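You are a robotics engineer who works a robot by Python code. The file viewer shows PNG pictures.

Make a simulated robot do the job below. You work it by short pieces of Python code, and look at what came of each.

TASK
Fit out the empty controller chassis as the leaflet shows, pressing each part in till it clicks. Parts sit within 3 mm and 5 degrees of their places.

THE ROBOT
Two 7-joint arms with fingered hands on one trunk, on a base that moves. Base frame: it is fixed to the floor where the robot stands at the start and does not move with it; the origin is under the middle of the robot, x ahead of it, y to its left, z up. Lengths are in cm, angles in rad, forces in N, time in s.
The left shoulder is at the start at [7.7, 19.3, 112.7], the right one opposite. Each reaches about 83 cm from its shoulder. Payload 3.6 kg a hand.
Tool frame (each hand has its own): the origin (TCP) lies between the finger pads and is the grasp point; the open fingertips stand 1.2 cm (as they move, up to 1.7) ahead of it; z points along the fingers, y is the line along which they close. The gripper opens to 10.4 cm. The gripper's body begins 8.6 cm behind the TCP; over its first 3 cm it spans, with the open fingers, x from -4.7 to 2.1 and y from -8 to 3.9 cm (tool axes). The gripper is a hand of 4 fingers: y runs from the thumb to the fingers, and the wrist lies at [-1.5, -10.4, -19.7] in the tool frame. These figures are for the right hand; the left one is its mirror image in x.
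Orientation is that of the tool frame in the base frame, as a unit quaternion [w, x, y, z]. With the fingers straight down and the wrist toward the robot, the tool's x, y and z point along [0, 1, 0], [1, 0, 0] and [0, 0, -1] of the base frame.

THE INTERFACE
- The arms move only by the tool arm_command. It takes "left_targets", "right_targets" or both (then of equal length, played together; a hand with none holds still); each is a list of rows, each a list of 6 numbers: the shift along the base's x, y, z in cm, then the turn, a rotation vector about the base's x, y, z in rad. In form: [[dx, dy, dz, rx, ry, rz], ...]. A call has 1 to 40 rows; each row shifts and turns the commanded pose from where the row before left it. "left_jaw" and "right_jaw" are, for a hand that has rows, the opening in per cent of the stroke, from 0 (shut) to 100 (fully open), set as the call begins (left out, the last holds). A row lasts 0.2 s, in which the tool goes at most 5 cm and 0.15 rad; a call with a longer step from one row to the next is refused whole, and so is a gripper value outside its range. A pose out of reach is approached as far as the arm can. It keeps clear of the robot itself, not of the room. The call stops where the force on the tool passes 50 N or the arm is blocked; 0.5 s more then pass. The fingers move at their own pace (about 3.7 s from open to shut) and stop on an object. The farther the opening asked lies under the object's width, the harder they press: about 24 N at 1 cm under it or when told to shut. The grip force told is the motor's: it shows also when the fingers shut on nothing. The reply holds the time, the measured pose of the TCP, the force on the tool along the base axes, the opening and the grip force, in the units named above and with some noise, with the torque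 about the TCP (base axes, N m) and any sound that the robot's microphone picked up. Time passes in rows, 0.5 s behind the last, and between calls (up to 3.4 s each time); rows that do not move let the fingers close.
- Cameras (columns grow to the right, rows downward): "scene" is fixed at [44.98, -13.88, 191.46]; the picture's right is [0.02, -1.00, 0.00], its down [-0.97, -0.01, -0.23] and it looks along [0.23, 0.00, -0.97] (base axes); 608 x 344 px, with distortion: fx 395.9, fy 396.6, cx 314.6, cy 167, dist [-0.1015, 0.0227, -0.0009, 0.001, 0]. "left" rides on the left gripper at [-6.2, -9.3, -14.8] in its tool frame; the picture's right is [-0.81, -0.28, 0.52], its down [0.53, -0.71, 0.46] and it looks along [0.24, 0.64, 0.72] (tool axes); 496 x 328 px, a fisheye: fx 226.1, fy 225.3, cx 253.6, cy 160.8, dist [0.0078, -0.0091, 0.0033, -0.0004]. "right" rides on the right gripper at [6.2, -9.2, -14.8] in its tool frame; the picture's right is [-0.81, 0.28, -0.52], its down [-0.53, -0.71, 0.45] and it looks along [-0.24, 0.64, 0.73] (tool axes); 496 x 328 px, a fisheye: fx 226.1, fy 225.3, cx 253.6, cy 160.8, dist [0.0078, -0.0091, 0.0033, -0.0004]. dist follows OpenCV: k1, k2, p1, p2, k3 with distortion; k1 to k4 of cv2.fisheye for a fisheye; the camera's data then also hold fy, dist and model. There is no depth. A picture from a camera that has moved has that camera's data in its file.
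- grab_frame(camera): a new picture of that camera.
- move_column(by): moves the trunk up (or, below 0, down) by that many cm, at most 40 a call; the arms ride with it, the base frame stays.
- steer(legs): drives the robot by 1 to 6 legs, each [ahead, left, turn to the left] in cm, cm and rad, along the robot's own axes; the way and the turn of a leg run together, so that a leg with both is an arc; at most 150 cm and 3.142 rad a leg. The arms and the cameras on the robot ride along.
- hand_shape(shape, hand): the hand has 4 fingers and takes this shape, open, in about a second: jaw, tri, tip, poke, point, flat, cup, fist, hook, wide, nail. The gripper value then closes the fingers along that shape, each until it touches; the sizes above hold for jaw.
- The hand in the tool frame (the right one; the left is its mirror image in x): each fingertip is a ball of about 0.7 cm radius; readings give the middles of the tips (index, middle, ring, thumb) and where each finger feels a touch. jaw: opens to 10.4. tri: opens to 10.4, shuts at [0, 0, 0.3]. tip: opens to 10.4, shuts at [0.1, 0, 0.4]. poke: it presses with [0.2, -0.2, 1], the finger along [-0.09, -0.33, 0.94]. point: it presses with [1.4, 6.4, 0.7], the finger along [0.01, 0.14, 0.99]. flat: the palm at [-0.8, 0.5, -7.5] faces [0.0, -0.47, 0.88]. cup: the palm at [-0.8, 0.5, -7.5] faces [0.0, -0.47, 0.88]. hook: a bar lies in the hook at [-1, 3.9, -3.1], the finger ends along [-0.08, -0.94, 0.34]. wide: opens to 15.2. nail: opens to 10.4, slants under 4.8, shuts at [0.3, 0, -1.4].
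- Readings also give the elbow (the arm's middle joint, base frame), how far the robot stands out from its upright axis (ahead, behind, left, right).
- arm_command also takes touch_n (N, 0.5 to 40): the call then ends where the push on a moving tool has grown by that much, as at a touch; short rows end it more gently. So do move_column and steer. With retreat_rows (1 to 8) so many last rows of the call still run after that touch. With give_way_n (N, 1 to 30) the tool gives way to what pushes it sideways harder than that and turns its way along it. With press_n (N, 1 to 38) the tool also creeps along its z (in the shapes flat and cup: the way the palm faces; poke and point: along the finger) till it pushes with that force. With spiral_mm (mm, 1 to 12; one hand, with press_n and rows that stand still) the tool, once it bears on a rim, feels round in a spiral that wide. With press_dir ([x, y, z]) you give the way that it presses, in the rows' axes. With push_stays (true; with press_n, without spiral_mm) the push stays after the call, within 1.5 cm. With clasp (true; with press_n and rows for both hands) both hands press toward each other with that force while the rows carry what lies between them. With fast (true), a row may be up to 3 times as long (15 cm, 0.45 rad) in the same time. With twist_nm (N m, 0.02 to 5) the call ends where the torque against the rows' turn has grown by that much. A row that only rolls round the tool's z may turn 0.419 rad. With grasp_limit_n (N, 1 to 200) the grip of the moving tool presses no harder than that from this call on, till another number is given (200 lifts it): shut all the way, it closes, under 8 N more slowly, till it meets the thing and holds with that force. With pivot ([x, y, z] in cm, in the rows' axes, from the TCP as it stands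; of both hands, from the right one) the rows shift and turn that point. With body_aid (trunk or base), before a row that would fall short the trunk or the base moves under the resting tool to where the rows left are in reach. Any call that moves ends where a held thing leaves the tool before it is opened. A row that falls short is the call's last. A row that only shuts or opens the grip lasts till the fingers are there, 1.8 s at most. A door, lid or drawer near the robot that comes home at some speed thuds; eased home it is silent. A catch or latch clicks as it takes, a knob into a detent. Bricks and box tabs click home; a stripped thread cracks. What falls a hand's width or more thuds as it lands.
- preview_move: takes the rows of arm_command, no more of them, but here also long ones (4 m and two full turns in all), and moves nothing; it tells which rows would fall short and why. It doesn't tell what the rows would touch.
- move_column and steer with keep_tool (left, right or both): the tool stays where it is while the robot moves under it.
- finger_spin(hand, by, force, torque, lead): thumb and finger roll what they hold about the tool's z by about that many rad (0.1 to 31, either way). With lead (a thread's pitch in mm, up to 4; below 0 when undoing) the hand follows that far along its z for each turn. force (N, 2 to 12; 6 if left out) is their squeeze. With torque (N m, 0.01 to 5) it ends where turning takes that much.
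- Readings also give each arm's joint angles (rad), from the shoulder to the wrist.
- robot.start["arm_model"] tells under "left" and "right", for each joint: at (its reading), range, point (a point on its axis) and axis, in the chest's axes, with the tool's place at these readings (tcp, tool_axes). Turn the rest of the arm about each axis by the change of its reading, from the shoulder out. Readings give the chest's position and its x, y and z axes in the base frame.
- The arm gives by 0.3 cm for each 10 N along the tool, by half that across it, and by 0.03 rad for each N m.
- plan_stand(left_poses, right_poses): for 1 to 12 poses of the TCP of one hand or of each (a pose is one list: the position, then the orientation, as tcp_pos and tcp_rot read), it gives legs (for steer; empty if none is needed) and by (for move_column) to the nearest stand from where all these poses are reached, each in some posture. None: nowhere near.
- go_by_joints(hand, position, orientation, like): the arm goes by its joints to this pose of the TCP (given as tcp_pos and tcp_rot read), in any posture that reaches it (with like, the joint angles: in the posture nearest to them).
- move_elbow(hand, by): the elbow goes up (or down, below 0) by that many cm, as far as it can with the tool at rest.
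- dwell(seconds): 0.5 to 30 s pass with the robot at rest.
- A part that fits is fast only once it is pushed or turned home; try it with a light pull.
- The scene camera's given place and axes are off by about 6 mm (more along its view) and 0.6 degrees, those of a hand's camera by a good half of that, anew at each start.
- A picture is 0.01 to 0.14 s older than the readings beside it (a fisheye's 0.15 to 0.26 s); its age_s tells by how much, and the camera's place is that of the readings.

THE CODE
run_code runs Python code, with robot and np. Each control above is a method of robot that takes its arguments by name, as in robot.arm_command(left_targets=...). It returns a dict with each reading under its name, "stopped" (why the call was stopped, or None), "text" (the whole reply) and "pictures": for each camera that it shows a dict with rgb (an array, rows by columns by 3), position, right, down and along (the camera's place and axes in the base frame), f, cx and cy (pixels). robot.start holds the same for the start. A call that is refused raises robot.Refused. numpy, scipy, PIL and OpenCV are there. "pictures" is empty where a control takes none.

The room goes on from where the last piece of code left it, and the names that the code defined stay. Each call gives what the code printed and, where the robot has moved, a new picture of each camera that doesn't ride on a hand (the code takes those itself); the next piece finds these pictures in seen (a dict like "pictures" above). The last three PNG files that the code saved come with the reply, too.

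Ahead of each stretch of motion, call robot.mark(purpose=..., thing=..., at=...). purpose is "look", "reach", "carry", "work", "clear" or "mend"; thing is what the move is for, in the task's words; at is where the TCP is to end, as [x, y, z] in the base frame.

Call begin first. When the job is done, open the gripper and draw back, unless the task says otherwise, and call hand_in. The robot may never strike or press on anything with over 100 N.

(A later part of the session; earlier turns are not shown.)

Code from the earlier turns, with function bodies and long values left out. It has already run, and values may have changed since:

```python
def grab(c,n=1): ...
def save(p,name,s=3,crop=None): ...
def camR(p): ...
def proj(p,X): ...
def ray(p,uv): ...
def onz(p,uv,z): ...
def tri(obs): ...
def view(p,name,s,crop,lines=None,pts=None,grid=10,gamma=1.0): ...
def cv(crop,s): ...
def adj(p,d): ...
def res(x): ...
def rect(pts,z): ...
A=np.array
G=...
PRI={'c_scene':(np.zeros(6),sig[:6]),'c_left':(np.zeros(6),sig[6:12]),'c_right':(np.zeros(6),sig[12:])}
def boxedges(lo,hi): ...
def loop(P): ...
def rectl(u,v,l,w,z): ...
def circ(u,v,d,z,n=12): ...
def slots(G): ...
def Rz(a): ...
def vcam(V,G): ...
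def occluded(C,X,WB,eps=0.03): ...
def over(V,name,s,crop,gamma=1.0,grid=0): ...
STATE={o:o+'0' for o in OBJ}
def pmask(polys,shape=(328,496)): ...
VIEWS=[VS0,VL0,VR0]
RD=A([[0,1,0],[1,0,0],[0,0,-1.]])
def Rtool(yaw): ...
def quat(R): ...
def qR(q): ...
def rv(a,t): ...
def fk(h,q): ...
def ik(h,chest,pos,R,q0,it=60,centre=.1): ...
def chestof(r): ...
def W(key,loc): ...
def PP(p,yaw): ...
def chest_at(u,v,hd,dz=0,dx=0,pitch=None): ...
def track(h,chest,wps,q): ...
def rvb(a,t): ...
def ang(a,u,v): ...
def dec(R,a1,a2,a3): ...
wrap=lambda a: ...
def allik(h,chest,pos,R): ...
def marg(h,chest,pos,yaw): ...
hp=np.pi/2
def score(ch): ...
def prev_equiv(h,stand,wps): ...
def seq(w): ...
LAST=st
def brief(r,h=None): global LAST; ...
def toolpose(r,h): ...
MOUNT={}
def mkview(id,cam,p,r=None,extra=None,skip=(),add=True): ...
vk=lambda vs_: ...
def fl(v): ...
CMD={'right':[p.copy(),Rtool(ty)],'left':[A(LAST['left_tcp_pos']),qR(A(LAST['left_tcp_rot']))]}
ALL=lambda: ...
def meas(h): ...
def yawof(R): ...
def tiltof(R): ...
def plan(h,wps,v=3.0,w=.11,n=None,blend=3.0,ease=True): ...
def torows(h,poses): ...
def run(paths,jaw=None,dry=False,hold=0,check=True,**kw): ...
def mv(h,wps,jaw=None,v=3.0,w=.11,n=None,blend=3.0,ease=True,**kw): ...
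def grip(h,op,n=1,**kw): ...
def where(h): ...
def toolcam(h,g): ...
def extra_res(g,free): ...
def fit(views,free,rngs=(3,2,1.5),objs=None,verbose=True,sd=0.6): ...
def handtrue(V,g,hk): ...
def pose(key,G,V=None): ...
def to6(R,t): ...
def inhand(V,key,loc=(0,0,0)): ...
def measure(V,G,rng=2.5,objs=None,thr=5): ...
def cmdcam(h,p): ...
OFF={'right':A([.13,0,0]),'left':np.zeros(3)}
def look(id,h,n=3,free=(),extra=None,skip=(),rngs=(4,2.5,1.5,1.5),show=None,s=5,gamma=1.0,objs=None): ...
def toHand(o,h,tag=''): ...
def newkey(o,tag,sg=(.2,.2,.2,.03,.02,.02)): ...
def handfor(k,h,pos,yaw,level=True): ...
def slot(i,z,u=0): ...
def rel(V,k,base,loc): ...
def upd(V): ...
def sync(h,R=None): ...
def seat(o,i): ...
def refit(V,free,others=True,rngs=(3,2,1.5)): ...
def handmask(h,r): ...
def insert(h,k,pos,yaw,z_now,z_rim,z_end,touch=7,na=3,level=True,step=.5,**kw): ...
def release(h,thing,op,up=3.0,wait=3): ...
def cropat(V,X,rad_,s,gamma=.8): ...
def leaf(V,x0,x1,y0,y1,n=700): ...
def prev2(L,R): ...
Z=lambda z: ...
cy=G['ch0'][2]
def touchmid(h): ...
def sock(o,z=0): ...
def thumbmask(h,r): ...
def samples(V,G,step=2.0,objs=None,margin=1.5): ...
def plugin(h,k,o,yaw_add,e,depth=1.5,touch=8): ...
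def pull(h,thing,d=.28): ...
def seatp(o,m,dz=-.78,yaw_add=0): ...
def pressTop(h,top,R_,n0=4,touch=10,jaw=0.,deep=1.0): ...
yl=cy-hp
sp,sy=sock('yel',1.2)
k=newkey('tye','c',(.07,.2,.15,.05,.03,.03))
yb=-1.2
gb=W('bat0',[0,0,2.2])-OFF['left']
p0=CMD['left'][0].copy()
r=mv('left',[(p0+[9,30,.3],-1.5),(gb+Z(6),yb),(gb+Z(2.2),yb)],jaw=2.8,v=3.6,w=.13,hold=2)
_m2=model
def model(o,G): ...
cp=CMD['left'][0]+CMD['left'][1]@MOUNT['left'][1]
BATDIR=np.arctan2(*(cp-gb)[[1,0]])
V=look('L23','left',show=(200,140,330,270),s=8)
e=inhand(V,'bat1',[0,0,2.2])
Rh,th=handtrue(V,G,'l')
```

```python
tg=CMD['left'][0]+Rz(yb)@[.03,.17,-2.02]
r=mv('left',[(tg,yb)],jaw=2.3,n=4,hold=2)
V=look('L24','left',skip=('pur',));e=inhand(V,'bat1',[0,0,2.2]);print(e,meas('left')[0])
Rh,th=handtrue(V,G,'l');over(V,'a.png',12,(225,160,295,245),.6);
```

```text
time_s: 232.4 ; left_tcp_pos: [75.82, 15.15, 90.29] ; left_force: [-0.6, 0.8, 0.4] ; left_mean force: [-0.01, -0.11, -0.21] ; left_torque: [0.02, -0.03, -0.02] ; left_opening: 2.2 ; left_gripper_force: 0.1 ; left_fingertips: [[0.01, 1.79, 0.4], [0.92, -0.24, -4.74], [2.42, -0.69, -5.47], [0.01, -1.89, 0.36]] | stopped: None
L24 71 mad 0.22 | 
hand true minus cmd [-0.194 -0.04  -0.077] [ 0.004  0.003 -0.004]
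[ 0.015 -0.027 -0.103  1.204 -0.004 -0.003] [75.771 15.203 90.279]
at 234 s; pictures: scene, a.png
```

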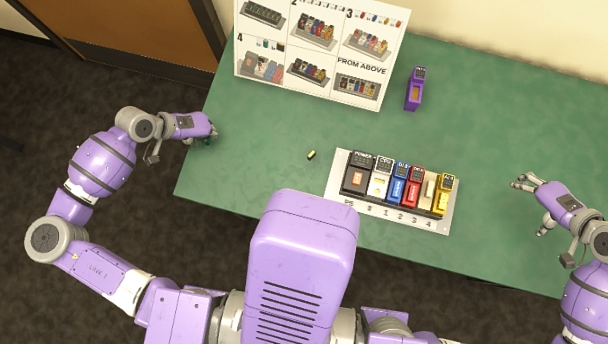

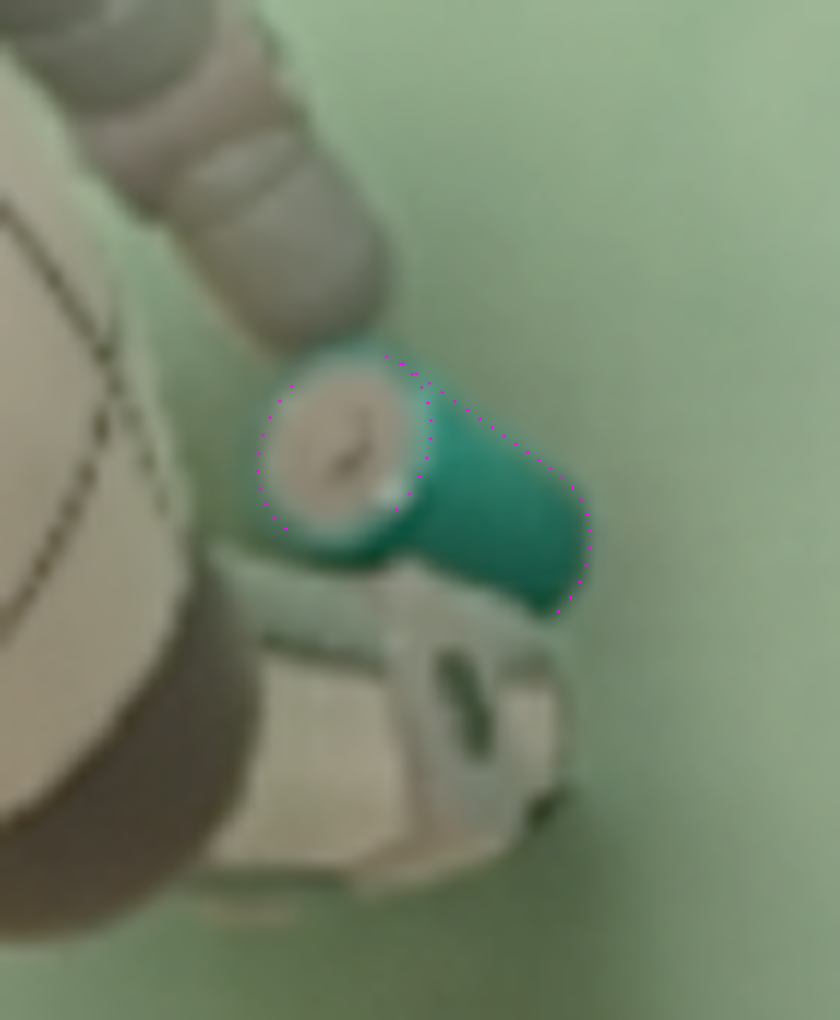

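```python
r=grip('left',0,n=6,grasp_limit_n=7.5)
def touchmid(h):
    T=LAST[h+'_touch'];f=[t[1] for t in T[:2] if t is not None];return (np.mean(f)+T[3][1])/2
k=toHand('bat','left');G[k][3]=0;BATDIR=np.arctan2(-6.2,-9.3);G[k][0]=touchmid('left');PRI[k]=(G[k].copy(),A([.15,.15,.06,1e-4,.06,.06]))
VIEWS[:]=[v for v in VIEWS if v['id'] not in('L23','L24')]
for v in VIEWS: v['skip']=tuple(v.get('skip',()))+('bat',)
V=look('L25','left',free=[k],rngs=(3,2,1.5),skip=('pur',));over(V,'a.png',12,(225,160,295,245),.6);VIEWS.pop();
```

```text
time_s: 238.3 ; left_tcp_pos: [75.82, 15.16, 90.31] ; left_force: [0.9, -0.9, -0.2] ; left_mean force: [-0.01, 0.05, 0.1] ; left_torque: [0.0, 0.0, 0.0] ; left_opening: 1.08 ; left_gripper_force: 7.3 ; left_fingertips: [[-0.05, 1.23, 0.37], [0.77, -0.28, -5.72], [2.5, -0.64, -6.45], [0.02, -1.21, 0.34]] ; left_touch: [[-0.12, 0.79, 0.38], -, -, [-0.07, -0.61, 0.32]] | stopped: None
L25 76 mad 0.21 | 
bat@l [ 0.078 -0.057 -2.305 -0.    -0.021  0.022] +- [0.062 0.037 0.058 0.    0.023 0.039]
hand true minus cmd [-0.302 -0.062 -0.188] [ 0.002  0.005 -0.   ]
at 240 s; pictures: scene, a.png
```

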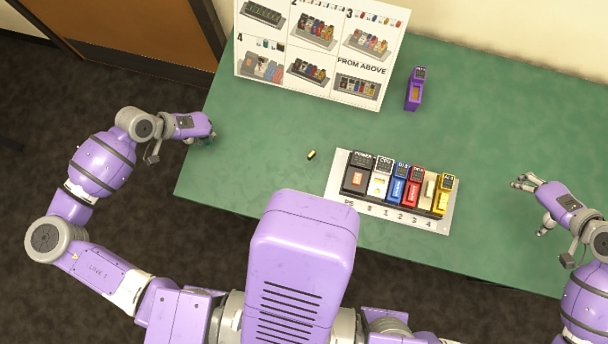

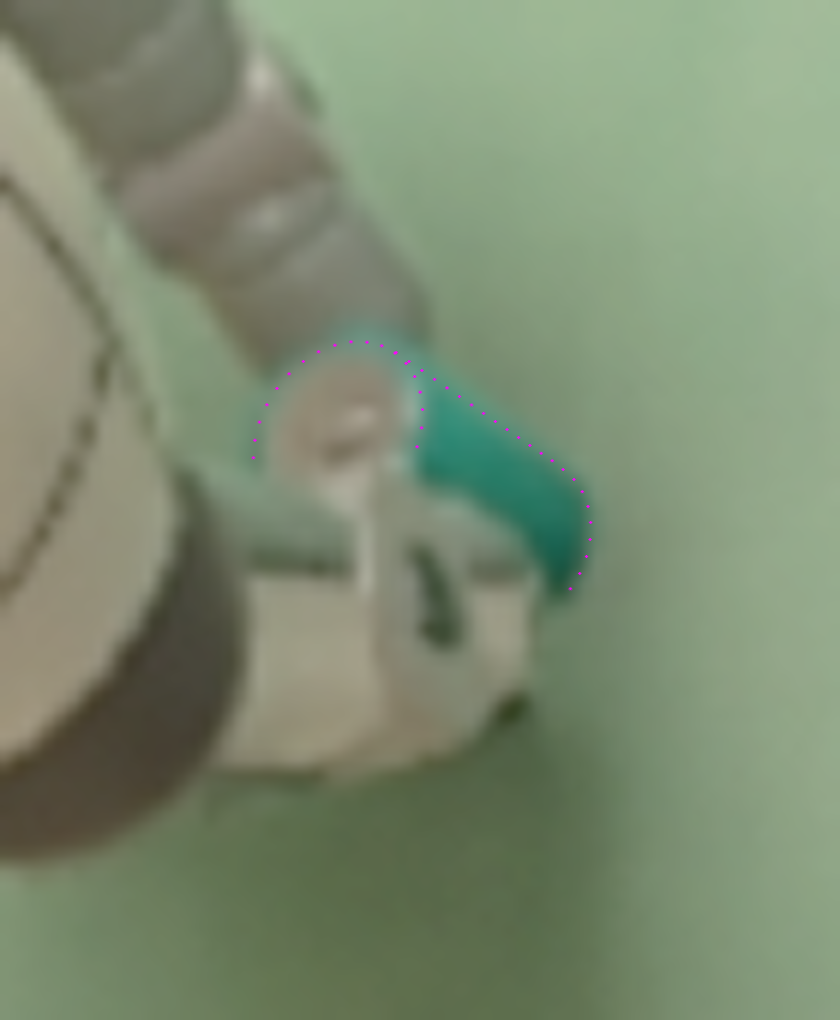

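```python
OFF['left']=A([-.02,-.12,0.03]);sp,sy=sock('bat',.9)
p1,R1_=handfor(k,'left',sp,yl,level=False);p0=CMD['left'][0].copy()
robot.mark(purpose='carry',thing='battery',at=fl(p1-[0,0,1.9]))
r=mv('left',[(p0+[0,0,3],None),(p0+[-11,-28,12],-1.65),(p1+Z(2.9),R1_),(p1,R1_)],v=2.6,w=.13,hold=2,blend=1.5);print(r['left_elbow'])
k=newkey('bat','b',(.12,.12,.1,1e-4,.05,.05))
V=look('L26','left',free=[k],rngs=(3,2,1.5));e=rel(V,k,'cpuS',[G['cpuh'][0],0,G['mod'][1]]);print(e);over(V,'a.png',9,(210,150,340,270),.8)
VR=look('R32','right',skip=('bat','tor','cpu','pw'));VR['hand']['l']=handtrue(V,G,'l');c=proj(vcam(VR,G),sp)[0].astype(int);print(c);over(VR,'b.png',12,(max(c[0]-35,0),max(c[1]-40,0),c[0]+45,c[1]+30),.8);VIEWS.pop();
```

```text
time_s: 245.7 ; left_tcp_pos: [61.3, -29.06, 99.38] ; left_force: [-0.1, -0.6, -0.1] ; left_mean force: [-0.21, -0.25, -0.2] ; left_torque: [0.0, -0.02, 0.01] ; left_opening: 1.08 ; left_gripper_force: 7.8 ; left_fingertips: [[-0.05, 1.23, 0.37], [0.86, -0.21, -5.85], [2.52, -0.49, -6.56], [-0.09, -1.17, 0.23]] ; left_touch: [[-0.16, 0.77, 0.32], -, -, [-0.19, -0.6, 0.28]] | stopped: None
[65.14, 9.68, 118.74]
L26 832 mad 0.21 | 
batb@l [ 0.078 -0.125 -2.322 -0.    -0.044  0.015] +- [0.064 0.04  0.088 0.    0.025 0.034]
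hand true minus cmd [-0.015 -0.099 -0.138] [ 0.002  0.007 -0.002]
[-0.087  0.02   0.717 -1.57  -0.056  0.017]
R32 628 mad 0.22 | 
hand true minus cmd [ 0.101  0.061 -0.041] [ 0.006  0.005 -0.003]
[107  38]
at 250 s; pictures: scene, a.png, b.png
```

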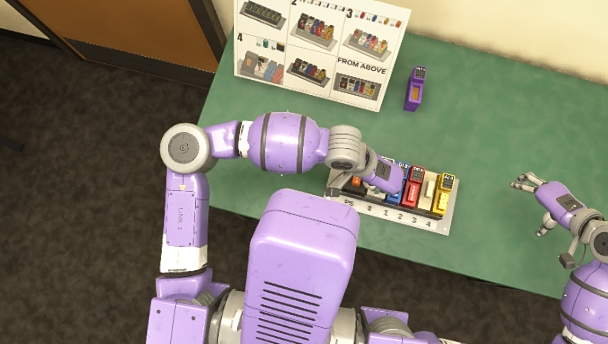

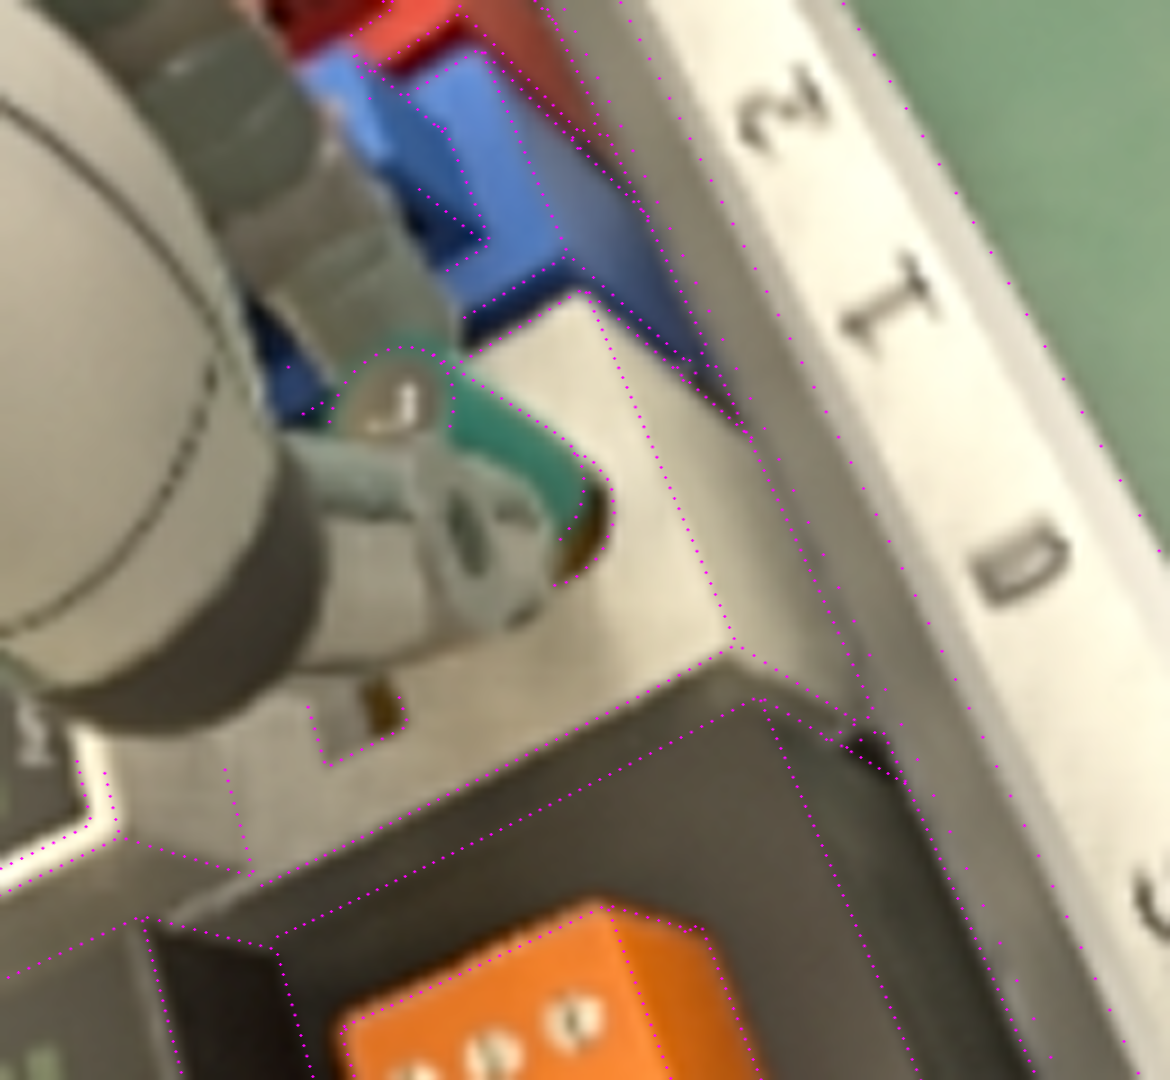

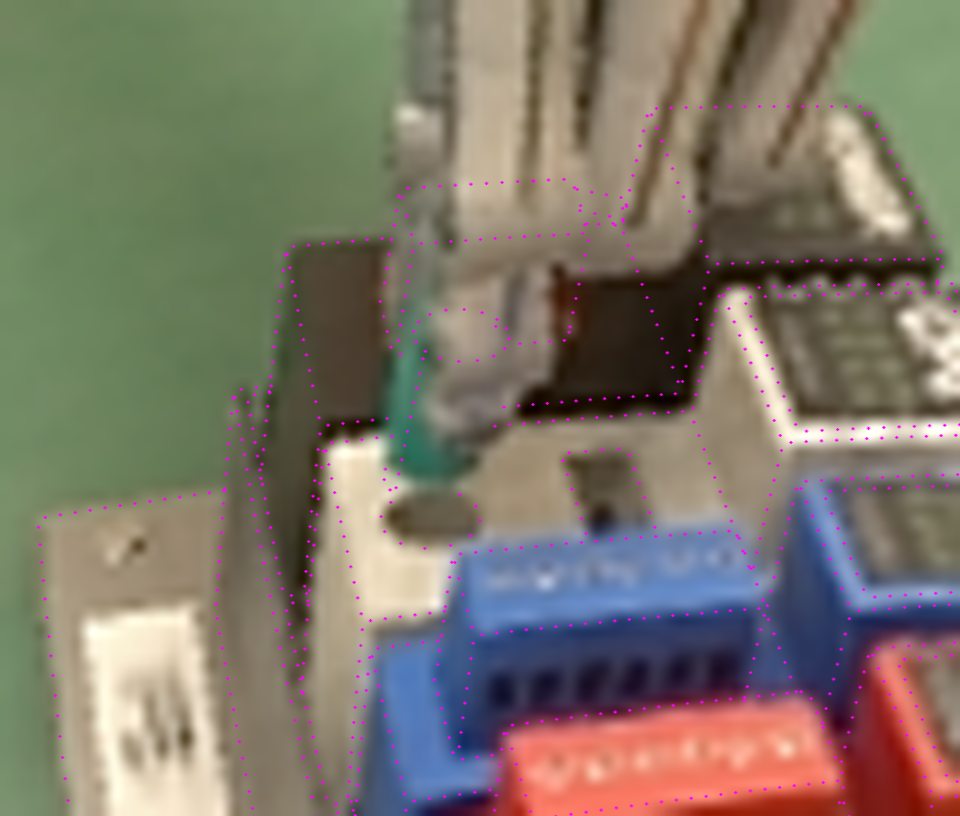

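```python
G[k][4]*=.6;G[k][5]*=.3
robot.mark(purpose='work',thing='battery',at=fl(handfor(k,'left',sock('bat',-1)[0],yl)[0]))
r=plugin('left',k,'bat',yl-sy,e,depth=1.8,touch=7)
k=newkey('bat','c',(.12,.12,.25,1e-4,.05,.05))
V=look('L27','left',free=[k],rngs=(3,2,1.5));print(rel(V,k,'cpuS',[G['cpuh'][0],0,G['mod'][1]]));over(V,'a.png',7,(210,150,340,270),.8);VIEWS.pop()
save(grab('right',3),'b.png',10,(72,0,152,68))
if 'snap' in r['text']: f=pull('left','battery')
```

```text
time_s: 253.2 ; left_tcp_pos: [61.37, -29.09, 97.9] ; left_force: [-0.4, -1.5, 1.5] ; left_torque: [-0.02, 0.02, -0.01] ; left_opening: 1.06 ; left_gripper_force: 7.9 ; left_fingertips: [[-0.05, 1.23, 0.37], [0.86, -0.21, -5.85], [2.52, -0.49, -6.56], [-0.09, -1.17, 0.23]] ; left_touch: [[-0.1, 0.79, 0.39], -, -, [-0.08, -0.64, 0.34]] ; stopped in row 12 (left hand): the force on the tool changed by as much as was asked; the commanded pose now lies on the row's line, as far along as the tool got | stopped: stopped in row 12 (left hand): the force on the tool changed by as much as was asked; the commanded pose now lies on the row's line, as far along as the tool got
part bottom below rim by 0.87
L27 851 mad 0.21 | 
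batc@l [ 0.037 -0.11  -2.414  0.    -0.01  -0.002] +- [0.098 0.067 0.172 0.    0.035 0.044]
hand true minus cmd [-0.06  -0.152  0.034] [-0.    -0.    -0.003]
[ 0.031 -0.016 -0.787 -1.571  0.012 -0.005]
at 259 s; pictures: scene, a.png, b.png
```

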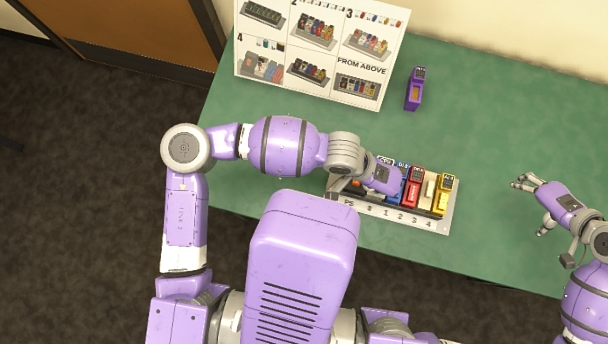

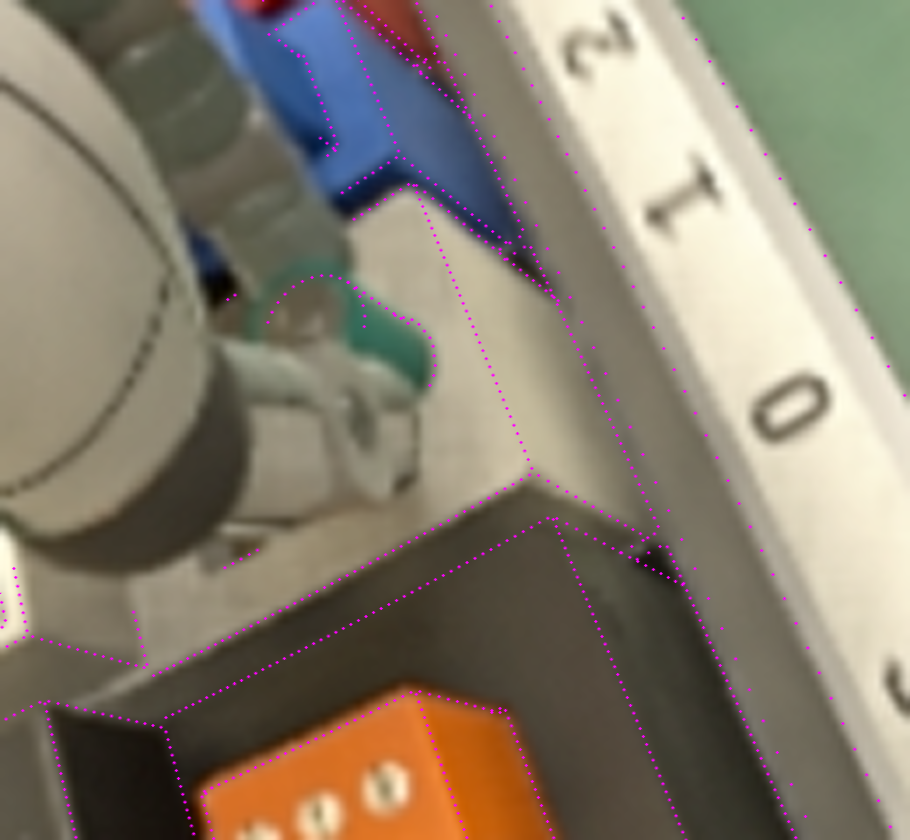

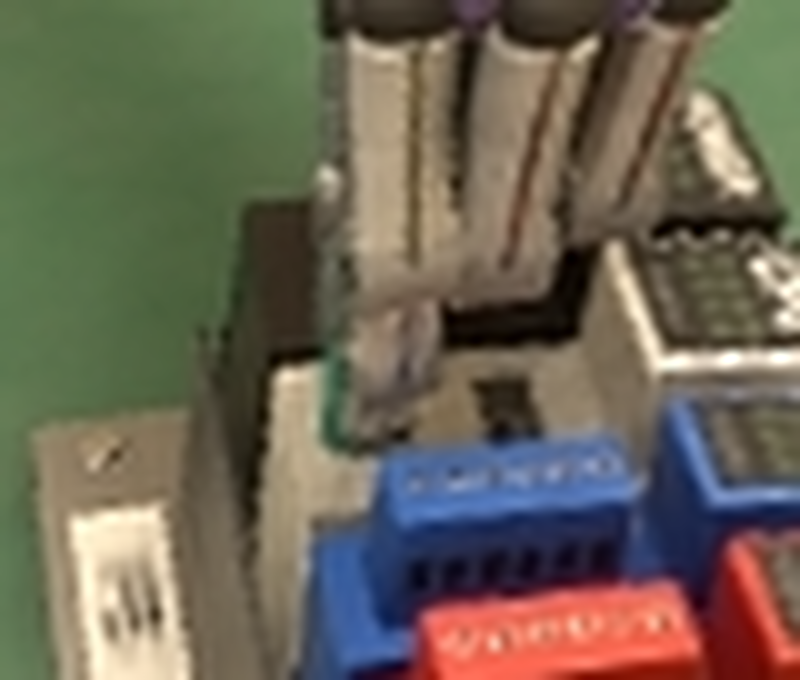

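```python
p=CMD['left'][0].copy();R_=CMD['left'][1]
r=run({'left':[]},{'left':0},hold=4,check=False,press_n=15,grasp_limit_n=14);print(sync('left',R_)-p)
V=look('L28','left',free=[k],rngs=(3,2,1.5));print(rel(V,k,'cpuS',[G['cpuh'][0],0,G['mod'][1]]));over(V,'a.png',7,(210,150,340,270),.8);VIEWS.pop();
```

```text
time_s: 262.4 ; left_tcp_pos: [61.3, -29.06, 97.32] ; left_force: [-1.3, -1.3, 12.5] ; left_mean force: [-0.33, -1.62, 8.61] ; left_torque: [0.03, 0.08, 0.05] ; left_opening: 1.14 ; left_gripper_force: 14.0 ; left_fingertips: [[-0.07, 1.2, 0.26], [0.79, -0.22, -5.78], [2.52, -0.49, -6.56], [-0.02, -1.13, 0.18]] ; left_touch: [[-0.12, 0.85, 0.46], -, -, [-0.1, -0.79, 0.43]] ; heard: snap | stopped: None
[ 0.025 -0.007 -1.112]
L28 846 mad 0.21 | 
batc@l [ 0.016 -0.154 -2.562  0.    -0.013 -0.015] +- [0.101 0.087 0.165 0.    0.038 0.045]
hand true minus cmd [-0.046 -0.157  0.557] [-0.004  0.    -0.002]
[ 0.028 -0.004 -1.526 -1.571  0.01  -0.021]
at 266 s; pictures: scene, a.png
```

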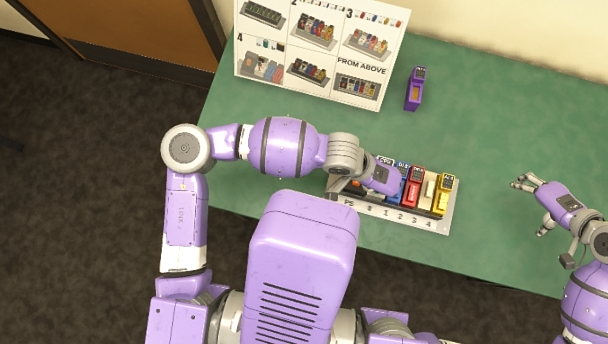

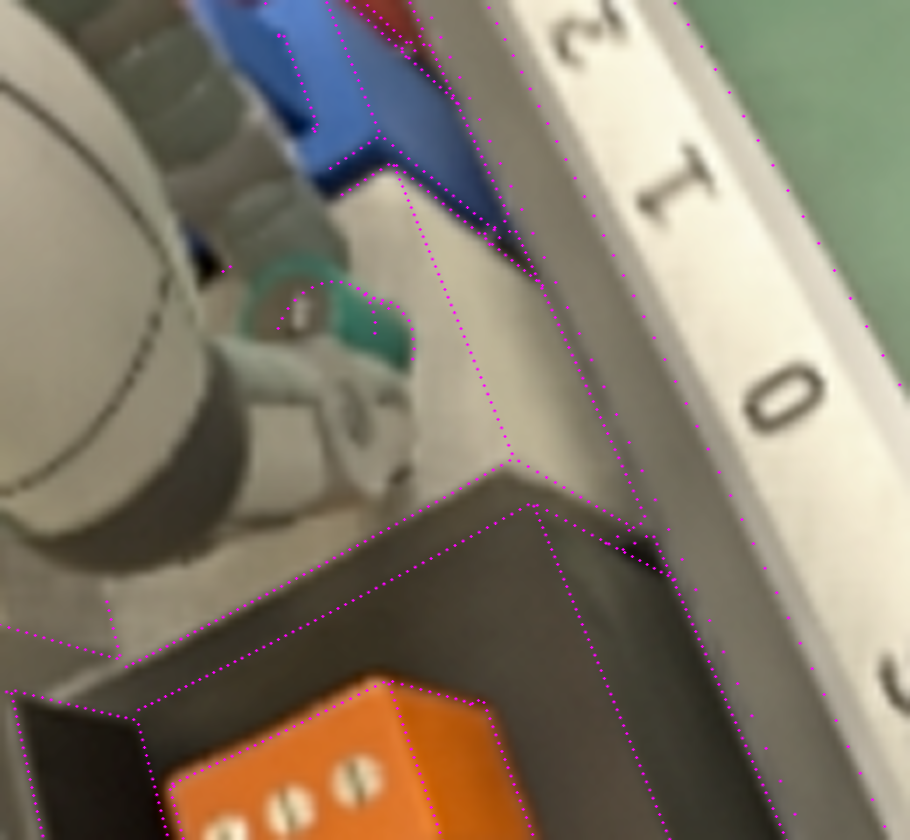

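```python
f=pull('left','battery',.8)
assert f<-1.2
seatp('bat','bat',-1.0);BATDIR=None
release('left','battery',2.4,up=3.2,wait=2)
yc=G['card0'][2];OFF['left']=A([-.03,-.03,0]);gc=W('card0',[0,0,2.72])-OFF['left'];p0=CMD['left'][0].copy()
robot.mark(purpose='reach',thing='card',at=fl(gc))
r=mv('left',[(p0+[1,2,.8],yl+.1),(gc+Z(10.5),yc),(gc+Z(2.0),yc)],jaw=3.6,v=2.5,w=.13,hold=2,blend=2.5);print(r['left_elbow'])
V=look('L29','left',show=(200,120,340,270),s=7,gamma=.7);e=inhand(V,'card0',[0,0,2.72]);print(e,meas('left')[0]-CMD['left'][0])
```

```text
time_s: 266.5 ; left_tcp_pos: [61.27, -29.03, 97.63] ; left_force: [0.1, -3.8, -1.7] ; left_torque: [-0.02, 0.05, 0.04] ; left_opening: 1.03 ; left_gripper_force: 14.3 ; left_fingertips: [[-0.13, 1.24, 0.4], [0.79, -0.22, -5.78], [2.52, -0.49, -6.56], [-0.15, -1.07, 0.31]] ; left_touch: [[0.01, 0.76, 0.38], -, -, [-0.13, -0.55, 0.3]] | stopped: None
time_s: 269.0 ; left_tcp_pos: [61.41, -28.95, 100.83] ; left_force: [0.3, 0.1, 0.7] ; left_torque: [-0.01, 0.0, 0.01] ; left_opening: 2.59 ; left_gripper_force: 0.1 ; left_fingertips: [[-0.12, 2.04, 0.38], [0.9, -0.42, -4.7], [2.52, -0.67, -5.52], [0.09, -2.02, 0.19]] | stopped: None
time_s: 272.8 ; left_tcp_pos: [72.02, -13.01, 92.87] ; left_force: [-0.4, 1.0, 1.0] ; left_mean force: [0.33, 0.01, -0.38] ; left_torque: [-0.02, 0.0, 0.01] ; left_opening: 3.47 ; left_gripper_force: 0.1 ; left_fingertips: [[-0.08, 2.58, 0.44], [0.9, -0.42, -4.7], [2.52, -0.67, -5.52], [-0.07, -2.57, 0.24]] | stopped: None
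[62.31, 22.77, 119.12]
L29 903 mad 0.28 | 
hand true minus cmd [ 0.023  0.05  -0.018] [-0.    -0.    -0.004]
[ 0.013 -0.095 -1.982  0.004 -0.     0.   ] [ 0.112 -0.015  0.028]
at 276 s; pictures: scene, a.png
```

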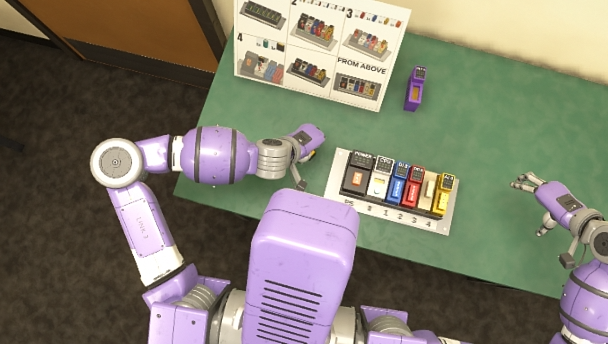

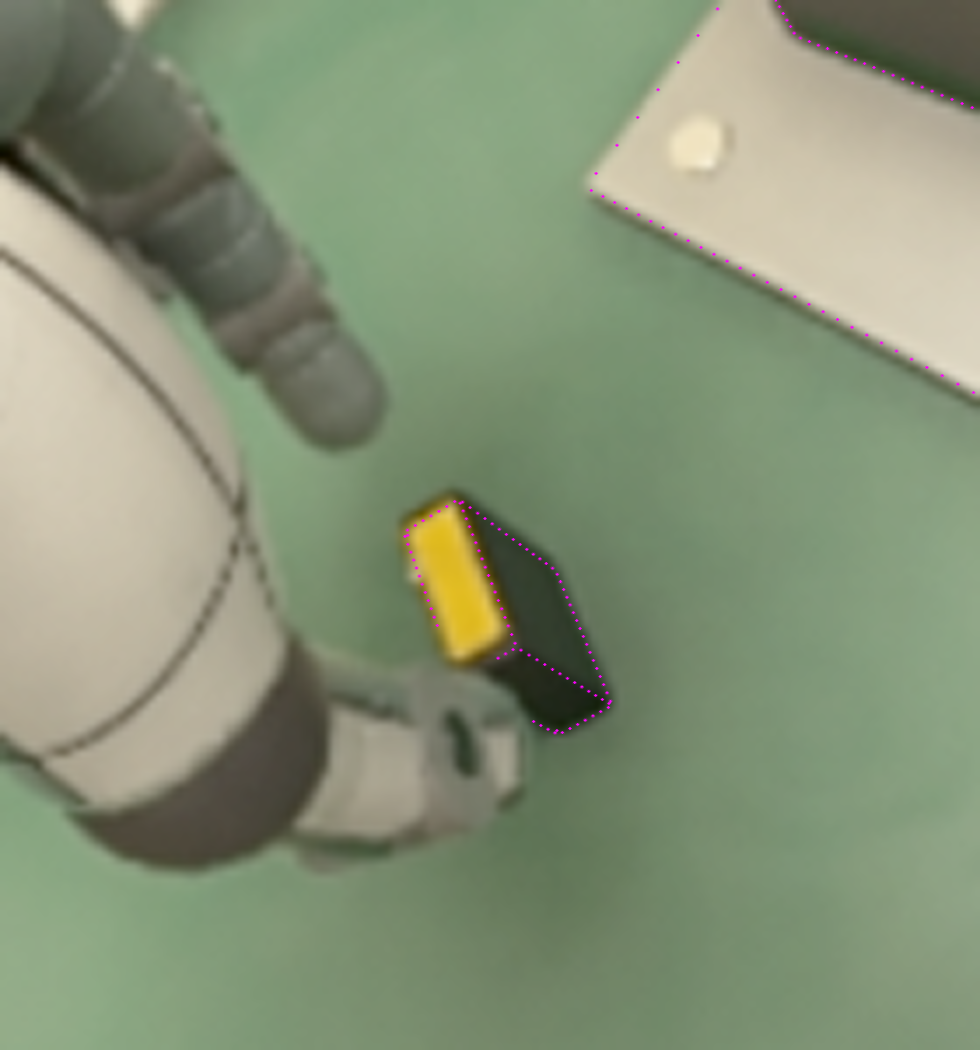

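```python
_m3=model
G['cardd']=A([2.45,.9,2.9,.09]);PRI['cardd']=(G['cardd'].copy(),A([.1,.05,.1,.03]))
def model(o,G):
    if o!='card': return _m3(o,G)
    l,w,h,i=G['cardd'];B=[(A([-l/2,-w/2,0]),A([l/2,w/2,h]))]
    E=[e for e in boxedges(*B[0]) if min(e[0][2],e[1][2])<.1]+rectl(0,0,l-2*i,w-2*i,h)
    return B,A(E,float)
VV={v['id']:v for v in VIEWS};vs_=[VV[i] for i in('L19','L10','L3','R16','R10','L13')]+[V]
fit(vs_,['cardd','card0','v_L29'],rngs=(2,1.5,1.5));upd(V);e=inhand(V,'card0',[0,0,2.72]);print(e);over(V,'a.png',12,(230,160,300,245),.7)
print(proj(toolcam('left',G),A(LAST['left_fingertips']))[0])
```

```text
L19 264 mad 0.15 | L10 503 mad 0.12 | L3 764 mad 0.18 | R16 1161 mad 0.15 | R10 819 mad 0.22 | L13 1942 mad 0.19 | L29 907 mad 0.26 | 
cardd [2.404 0.956 2.91  0.094] +- [0.03  0.016 0.017 0.01 ]
card0 [ 72.015 -13.18   -0.724] +- [0.011 0.011 0.008]
v_L29 [-0.045  0.084  0.014  0.002  0.001  0.003] +- [0.015 0.016 0.012 0.001 0.001 0.001]
off [ 0.026  0.046 -0.02 ] [-0.    -0.    -0.004]
[ 0.107 -0.088 -1.98  -0.    -0.     0.   ]
[248.557 174.998]
at 276 s; pictures: a.png
```

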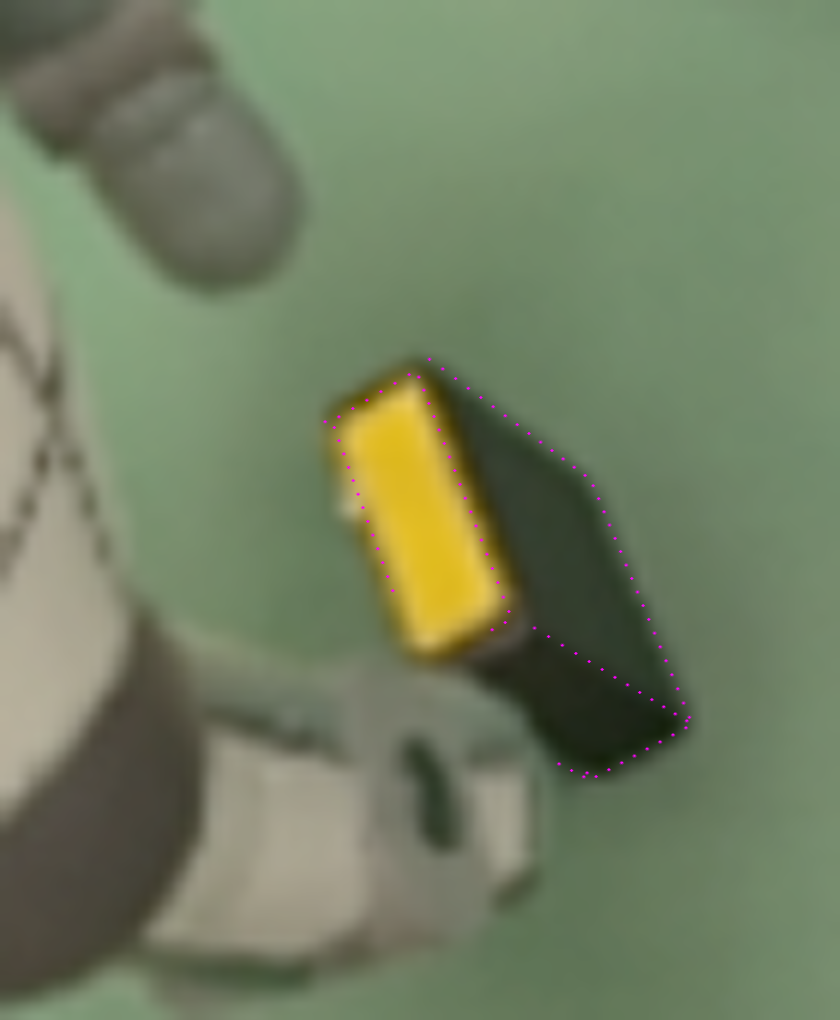

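```python
tg=CMD['left'][0]+Rz(yc)@[.07,-.04,-1.98]
r=mv('left',[(tg,yc)],jaw=3.3,n=4)
r=grip('left',0,n=6,grasp_limit_n=7.9)
k=toHand('card','left');G[k][0]=touchmid('left');PRI[k]=(G[k].copy(),A([.1,.15,.06,.08,.06,.04]))
V=look('L30','left',free=[k],rngs=(3,2,1.5));over(V,'a.png',10,(225,160,300,245),.7);VIEWS.pop();
```

```text
time_s: 279.1 ; left_tcp_pos: [71.97, -13.14, 90.98] ; left_force: [1.2, 0.0, -0.2] ; left_torque: [0.01, -0.02, -0.03] ; left_opening: 3.45 ; left_gripper_force: 0.1 ; left_fingertips: [[-0.01, 2.4, 0.46], [0.9, -0.42, -4.7], [2.52, -0.67, -5.52], [0.09, -2.53, 0.3]] | stopped: None
time_s: 281.5 ; left_tcp_pos: [71.97, -13.15, 91.02] ; left_force: [0.9, 0.7, 0.1] ; left_mean force: [-0.05, -0.06, 0.0] ; left_torque: [0.0, 0.03, 0.0] ; left_opening: 2.14 ; left_gripper_force: 7.8 ; left_fingertips: [[0.03, 1.66, 0.42], [0.77, -0.28, -5.72], [2.53, -0.46, -6.48], [0.04, -1.93, 0.31]] ; left_touch: [[-0.03, 1.33, 0.45], -, -, [0.0, -1.28, 0.3]] | stopped: None
L30 828 mad 0.27 | 
card@l [-0.096 -0.044 -2.739 -0.019 -0.007 -0.021] +- [0.046 0.022 0.054 0.014 0.007 0.022]
hand true minus cmd [-0.048  0.061 -0.034] [-0.004  0.001 -0.004]
at 283 s; pictures: scene, a.png
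```

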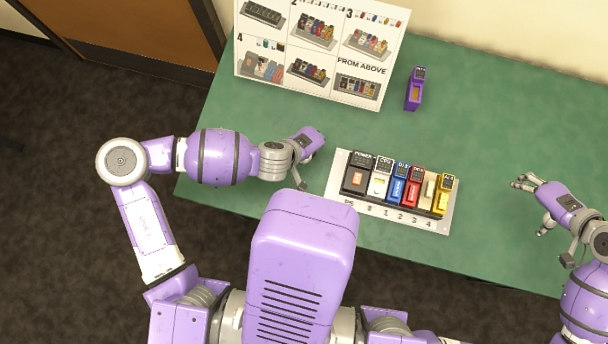

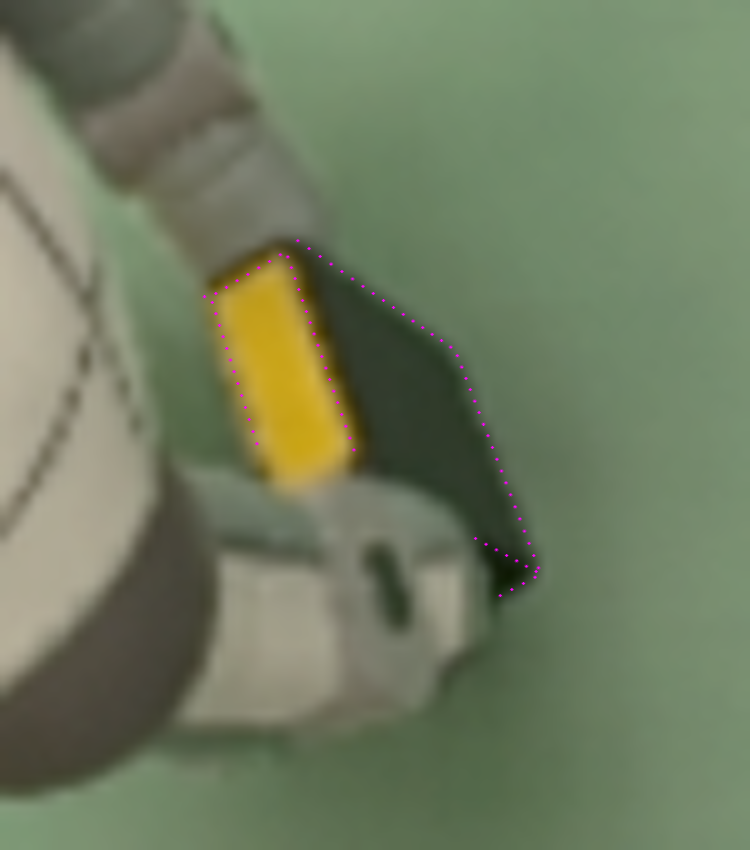

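```python
OFF['left']=A([-.03,-.12,-.05]);sp,sy=sock('card',.9)
p1,R1_=handfor(k,'left',sp,sy-hp,level=False);p0=CMD['left'][0].copy()
robot.mark(purpose='carry',thing='card',at=fl(p1-[0,0,1.9]))
r=mv('left',[(p0+[0,0,6],None),(p0+[-2,-3.5,12],yc-.35),(p1+Rz(cy)@[-.2,0,2.9],R1_),(p1,R1_)],v=2.2,w=.13,hold=2,blend=1.5);print(r['left_elbow'])
k=newkey('card','b',(.1,.12,.1,.05,.05,.03))
V=look('L31','left',free=[k,'batS'],rngs=(3,2,1.5));e=rel(V,k,'cpuS',[G['cpuh'][2],0,G['mod'][1]]);print(e);over(V,'a.png',9,(210,150,340,270),.8)
VR=look('R33','right',skip=('card','bat','tor','cpu','pw'));VR['hand']['l']=handtrue(V,G,'l');c=proj(vcam(VR,G),sp)[0].astype(int);over(VR,'b.png',12,(max(c[0]-45,0),max(c[1]-40,0),c[0]+35,c[1]+30),.8);VIEWS.pop();
```

```text
time_s: 287.2 ; left_tcp_pos: [63.98, -29.8, 99.93] ; left_force: [0.2, -0.2, -0.6] ; left_mean force: [0.02, -0.54, -0.75] ; left_torque: [0.0, 0.0, -0.02] ; left_opening: 2.14 ; left_gripper_force: 8.1 ; left_fingertips: [[0.03, 1.66, 0.42], [0.75, -0.18, -5.77], [2.53, -0.43, -6.58], [0.04, -1.93, 0.31]] ; left_touch: [[0.07, 1.34, 0.43], -, -, [-0.01, -1.29, 0.28]] | stopped: None
[65.28, 8.63, 118.38]
L31 947 mad 0.18 | 
cardb@l [-0.087 -0.037 -2.754 -0.014 -0.008 -0.019] +- [0.058 0.029 0.079 0.014 0.007 0.021]
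batS [ 61.152 -29.22   95.292  -0.262   0.006  -0.005] +- [0.047 0.085 0.153 0.02  0.019 0.018]
hand true minus cmd [-0.072 -0.003 -0.032] [0.002 0.002 0.001]
[-0.072  0.098  0.904 -1.565 -0.015 -0.015]
R33 642 mad 0.2 | 
hand true minus cmd [ 0.096  0.063 -0.042] [ 0.006  0.005 -0.004]
at 291 s; pictures: scene, a.png, b.png
```

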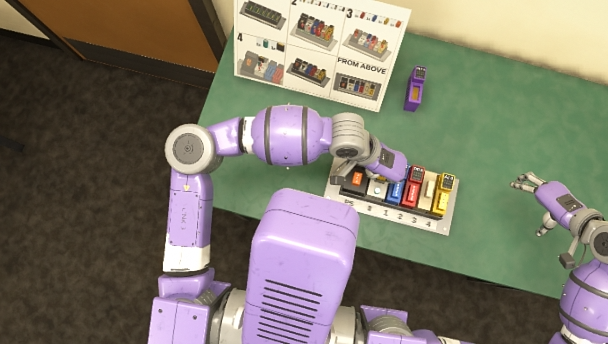

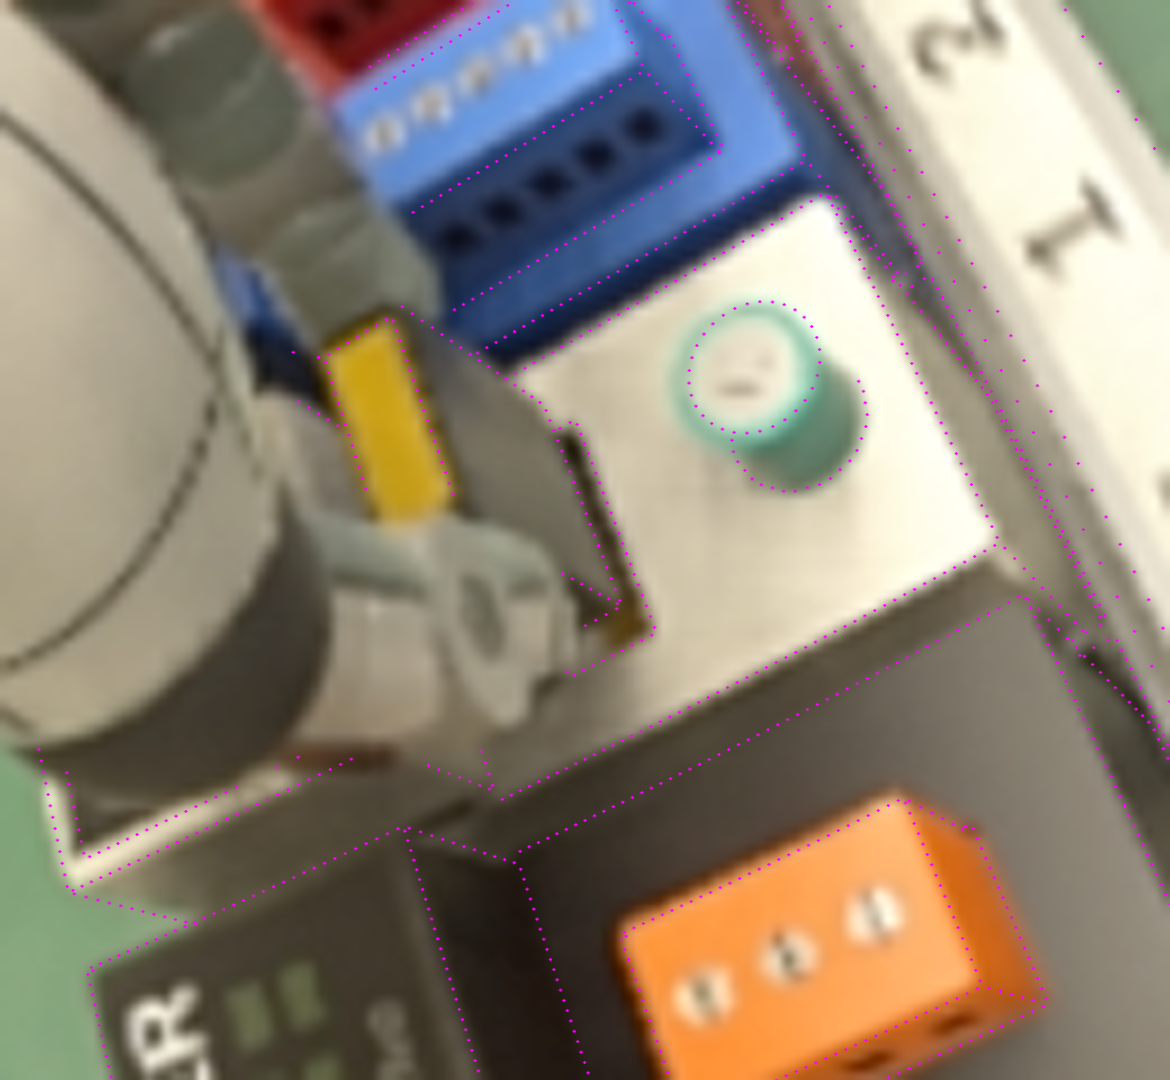

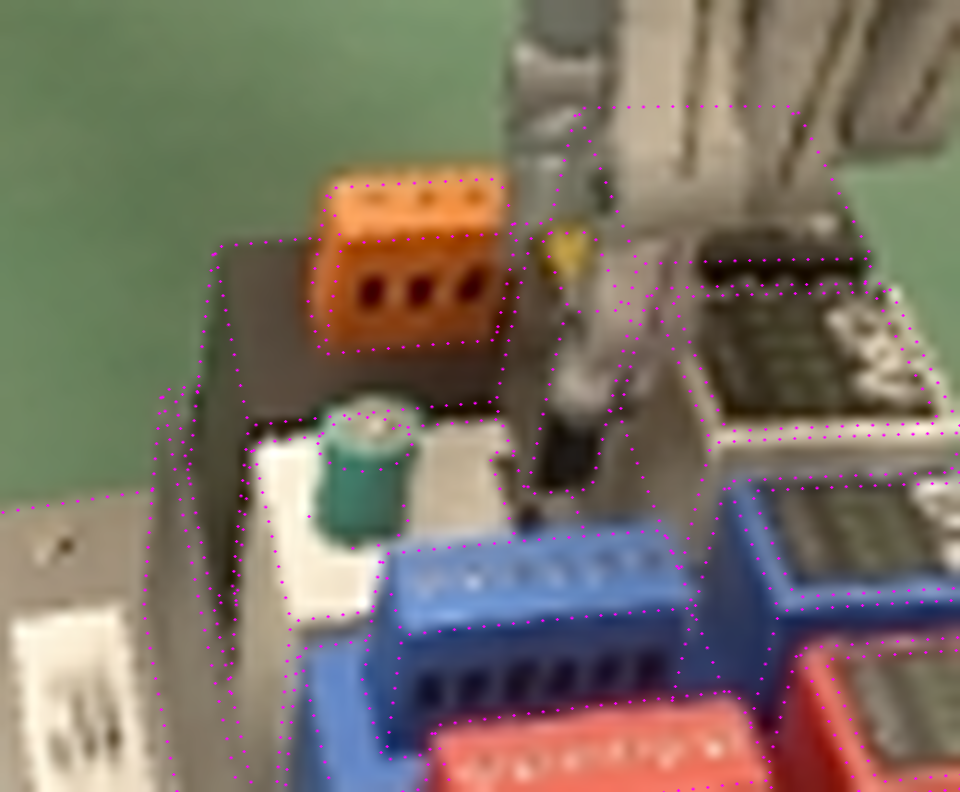

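```python
robot.mark(purpose='work',thing='card',at=fl(handfor(k,'left',sock('card',-1)[0],sy-hp)[0]))
G[k][5]*=.5
p1,R1_=handfor(k,'left',sock('card',0)[0],sy-hp)
path=plan('left',[(p1+Z(.6),R1_)],n=2,ease=False)+[(p1+Z(z),R1_) for z in np.arange(.4,-2.01,-.2)]
r=run({'left':path},{'left':0},touch_n=10,grasp_limit_n=14);sync('left',R1_);print('below rim',p1[2]-CMD['left'][0][2])
k=newkey('card','c',(.1,.12,.2,.05,.05,.03))
V=look('L32','left',free=[k],rngs=(3,2,1.5));print(rel(V,k,'cpuS',[G['cpuh'][2],0,G['mod'][1]]));over(V,'a.png',7,(210,150,340,270),.8);VIEWS.pop()
save(grab('right',3),'b.png',10,(72,0,152,68))
if 'snap' in r['text']: f=pull('left','card')
```

```text
time_s: 295.3 ; left_tcp_pos: [63.82, -29.99, 98.0] ; left_force: [-0.5, -0.1, 3.5] ; left_torque: [-0.02, 0.0, -0.04] ; left_opening: 1.96 ; left_gripper_force: 14.6 ; left_fingertips: [[0.03, 1.66, 0.42], [0.75, -0.18, -5.77], [2.53, -0.43, -6.58], [-0.06, -1.78, 0.24]] ; left_touch: [[0.01, 1.24, 0.4], -, -, [0.04, -1.35, 0.29]] ; heard: snap ; stopped in row 14 (left hand): the force on the tool changed by as much as was asked; the commanded pose now lies on the row's line, as far along as the tool got | stopped: stopped in row 14 (left hand): the force on the tool changed by as much as was asked; the commanded pose now lies on the row's line, as far along as the tool got
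below rim 0.9960875941407181
L32 955 mad 0.21 | 
cardc@l [-0.064 -0.1   -2.741  0.01  -0.039 -0.018] +- [0.079 0.062 0.11  0.02  0.02  0.025]
hand true minus cmd [-0.088 -0.036  0.004] [ 0.003  0.003 -0.003]
[-0.054 -0.02  -0.947 -1.549 -0.04  -0.004]
time_s: 301.7 ; left_tcp_pos: [63.84, -29.96, 98.18] ; left_force: [1.2, 0.9, 0.1] ; left_torque: [-0.03, -0.02, 0.08] ; left_opening: 1.87 ; left_gripper_force: 13.8 ; left_fingertips: [[-0.09, 1.7, 0.43], [0.75, -0.18, -5.77], [2.53, -0.43, -6.58], [-0.02, -1.83, 0.33]] ; left_touch: [[-0.1, 1.27, 0.42], -, -, [-0.04, -1.37, 0.3]] | stopped: None
at 302 s; pictures: scene, a.png, b.png
```

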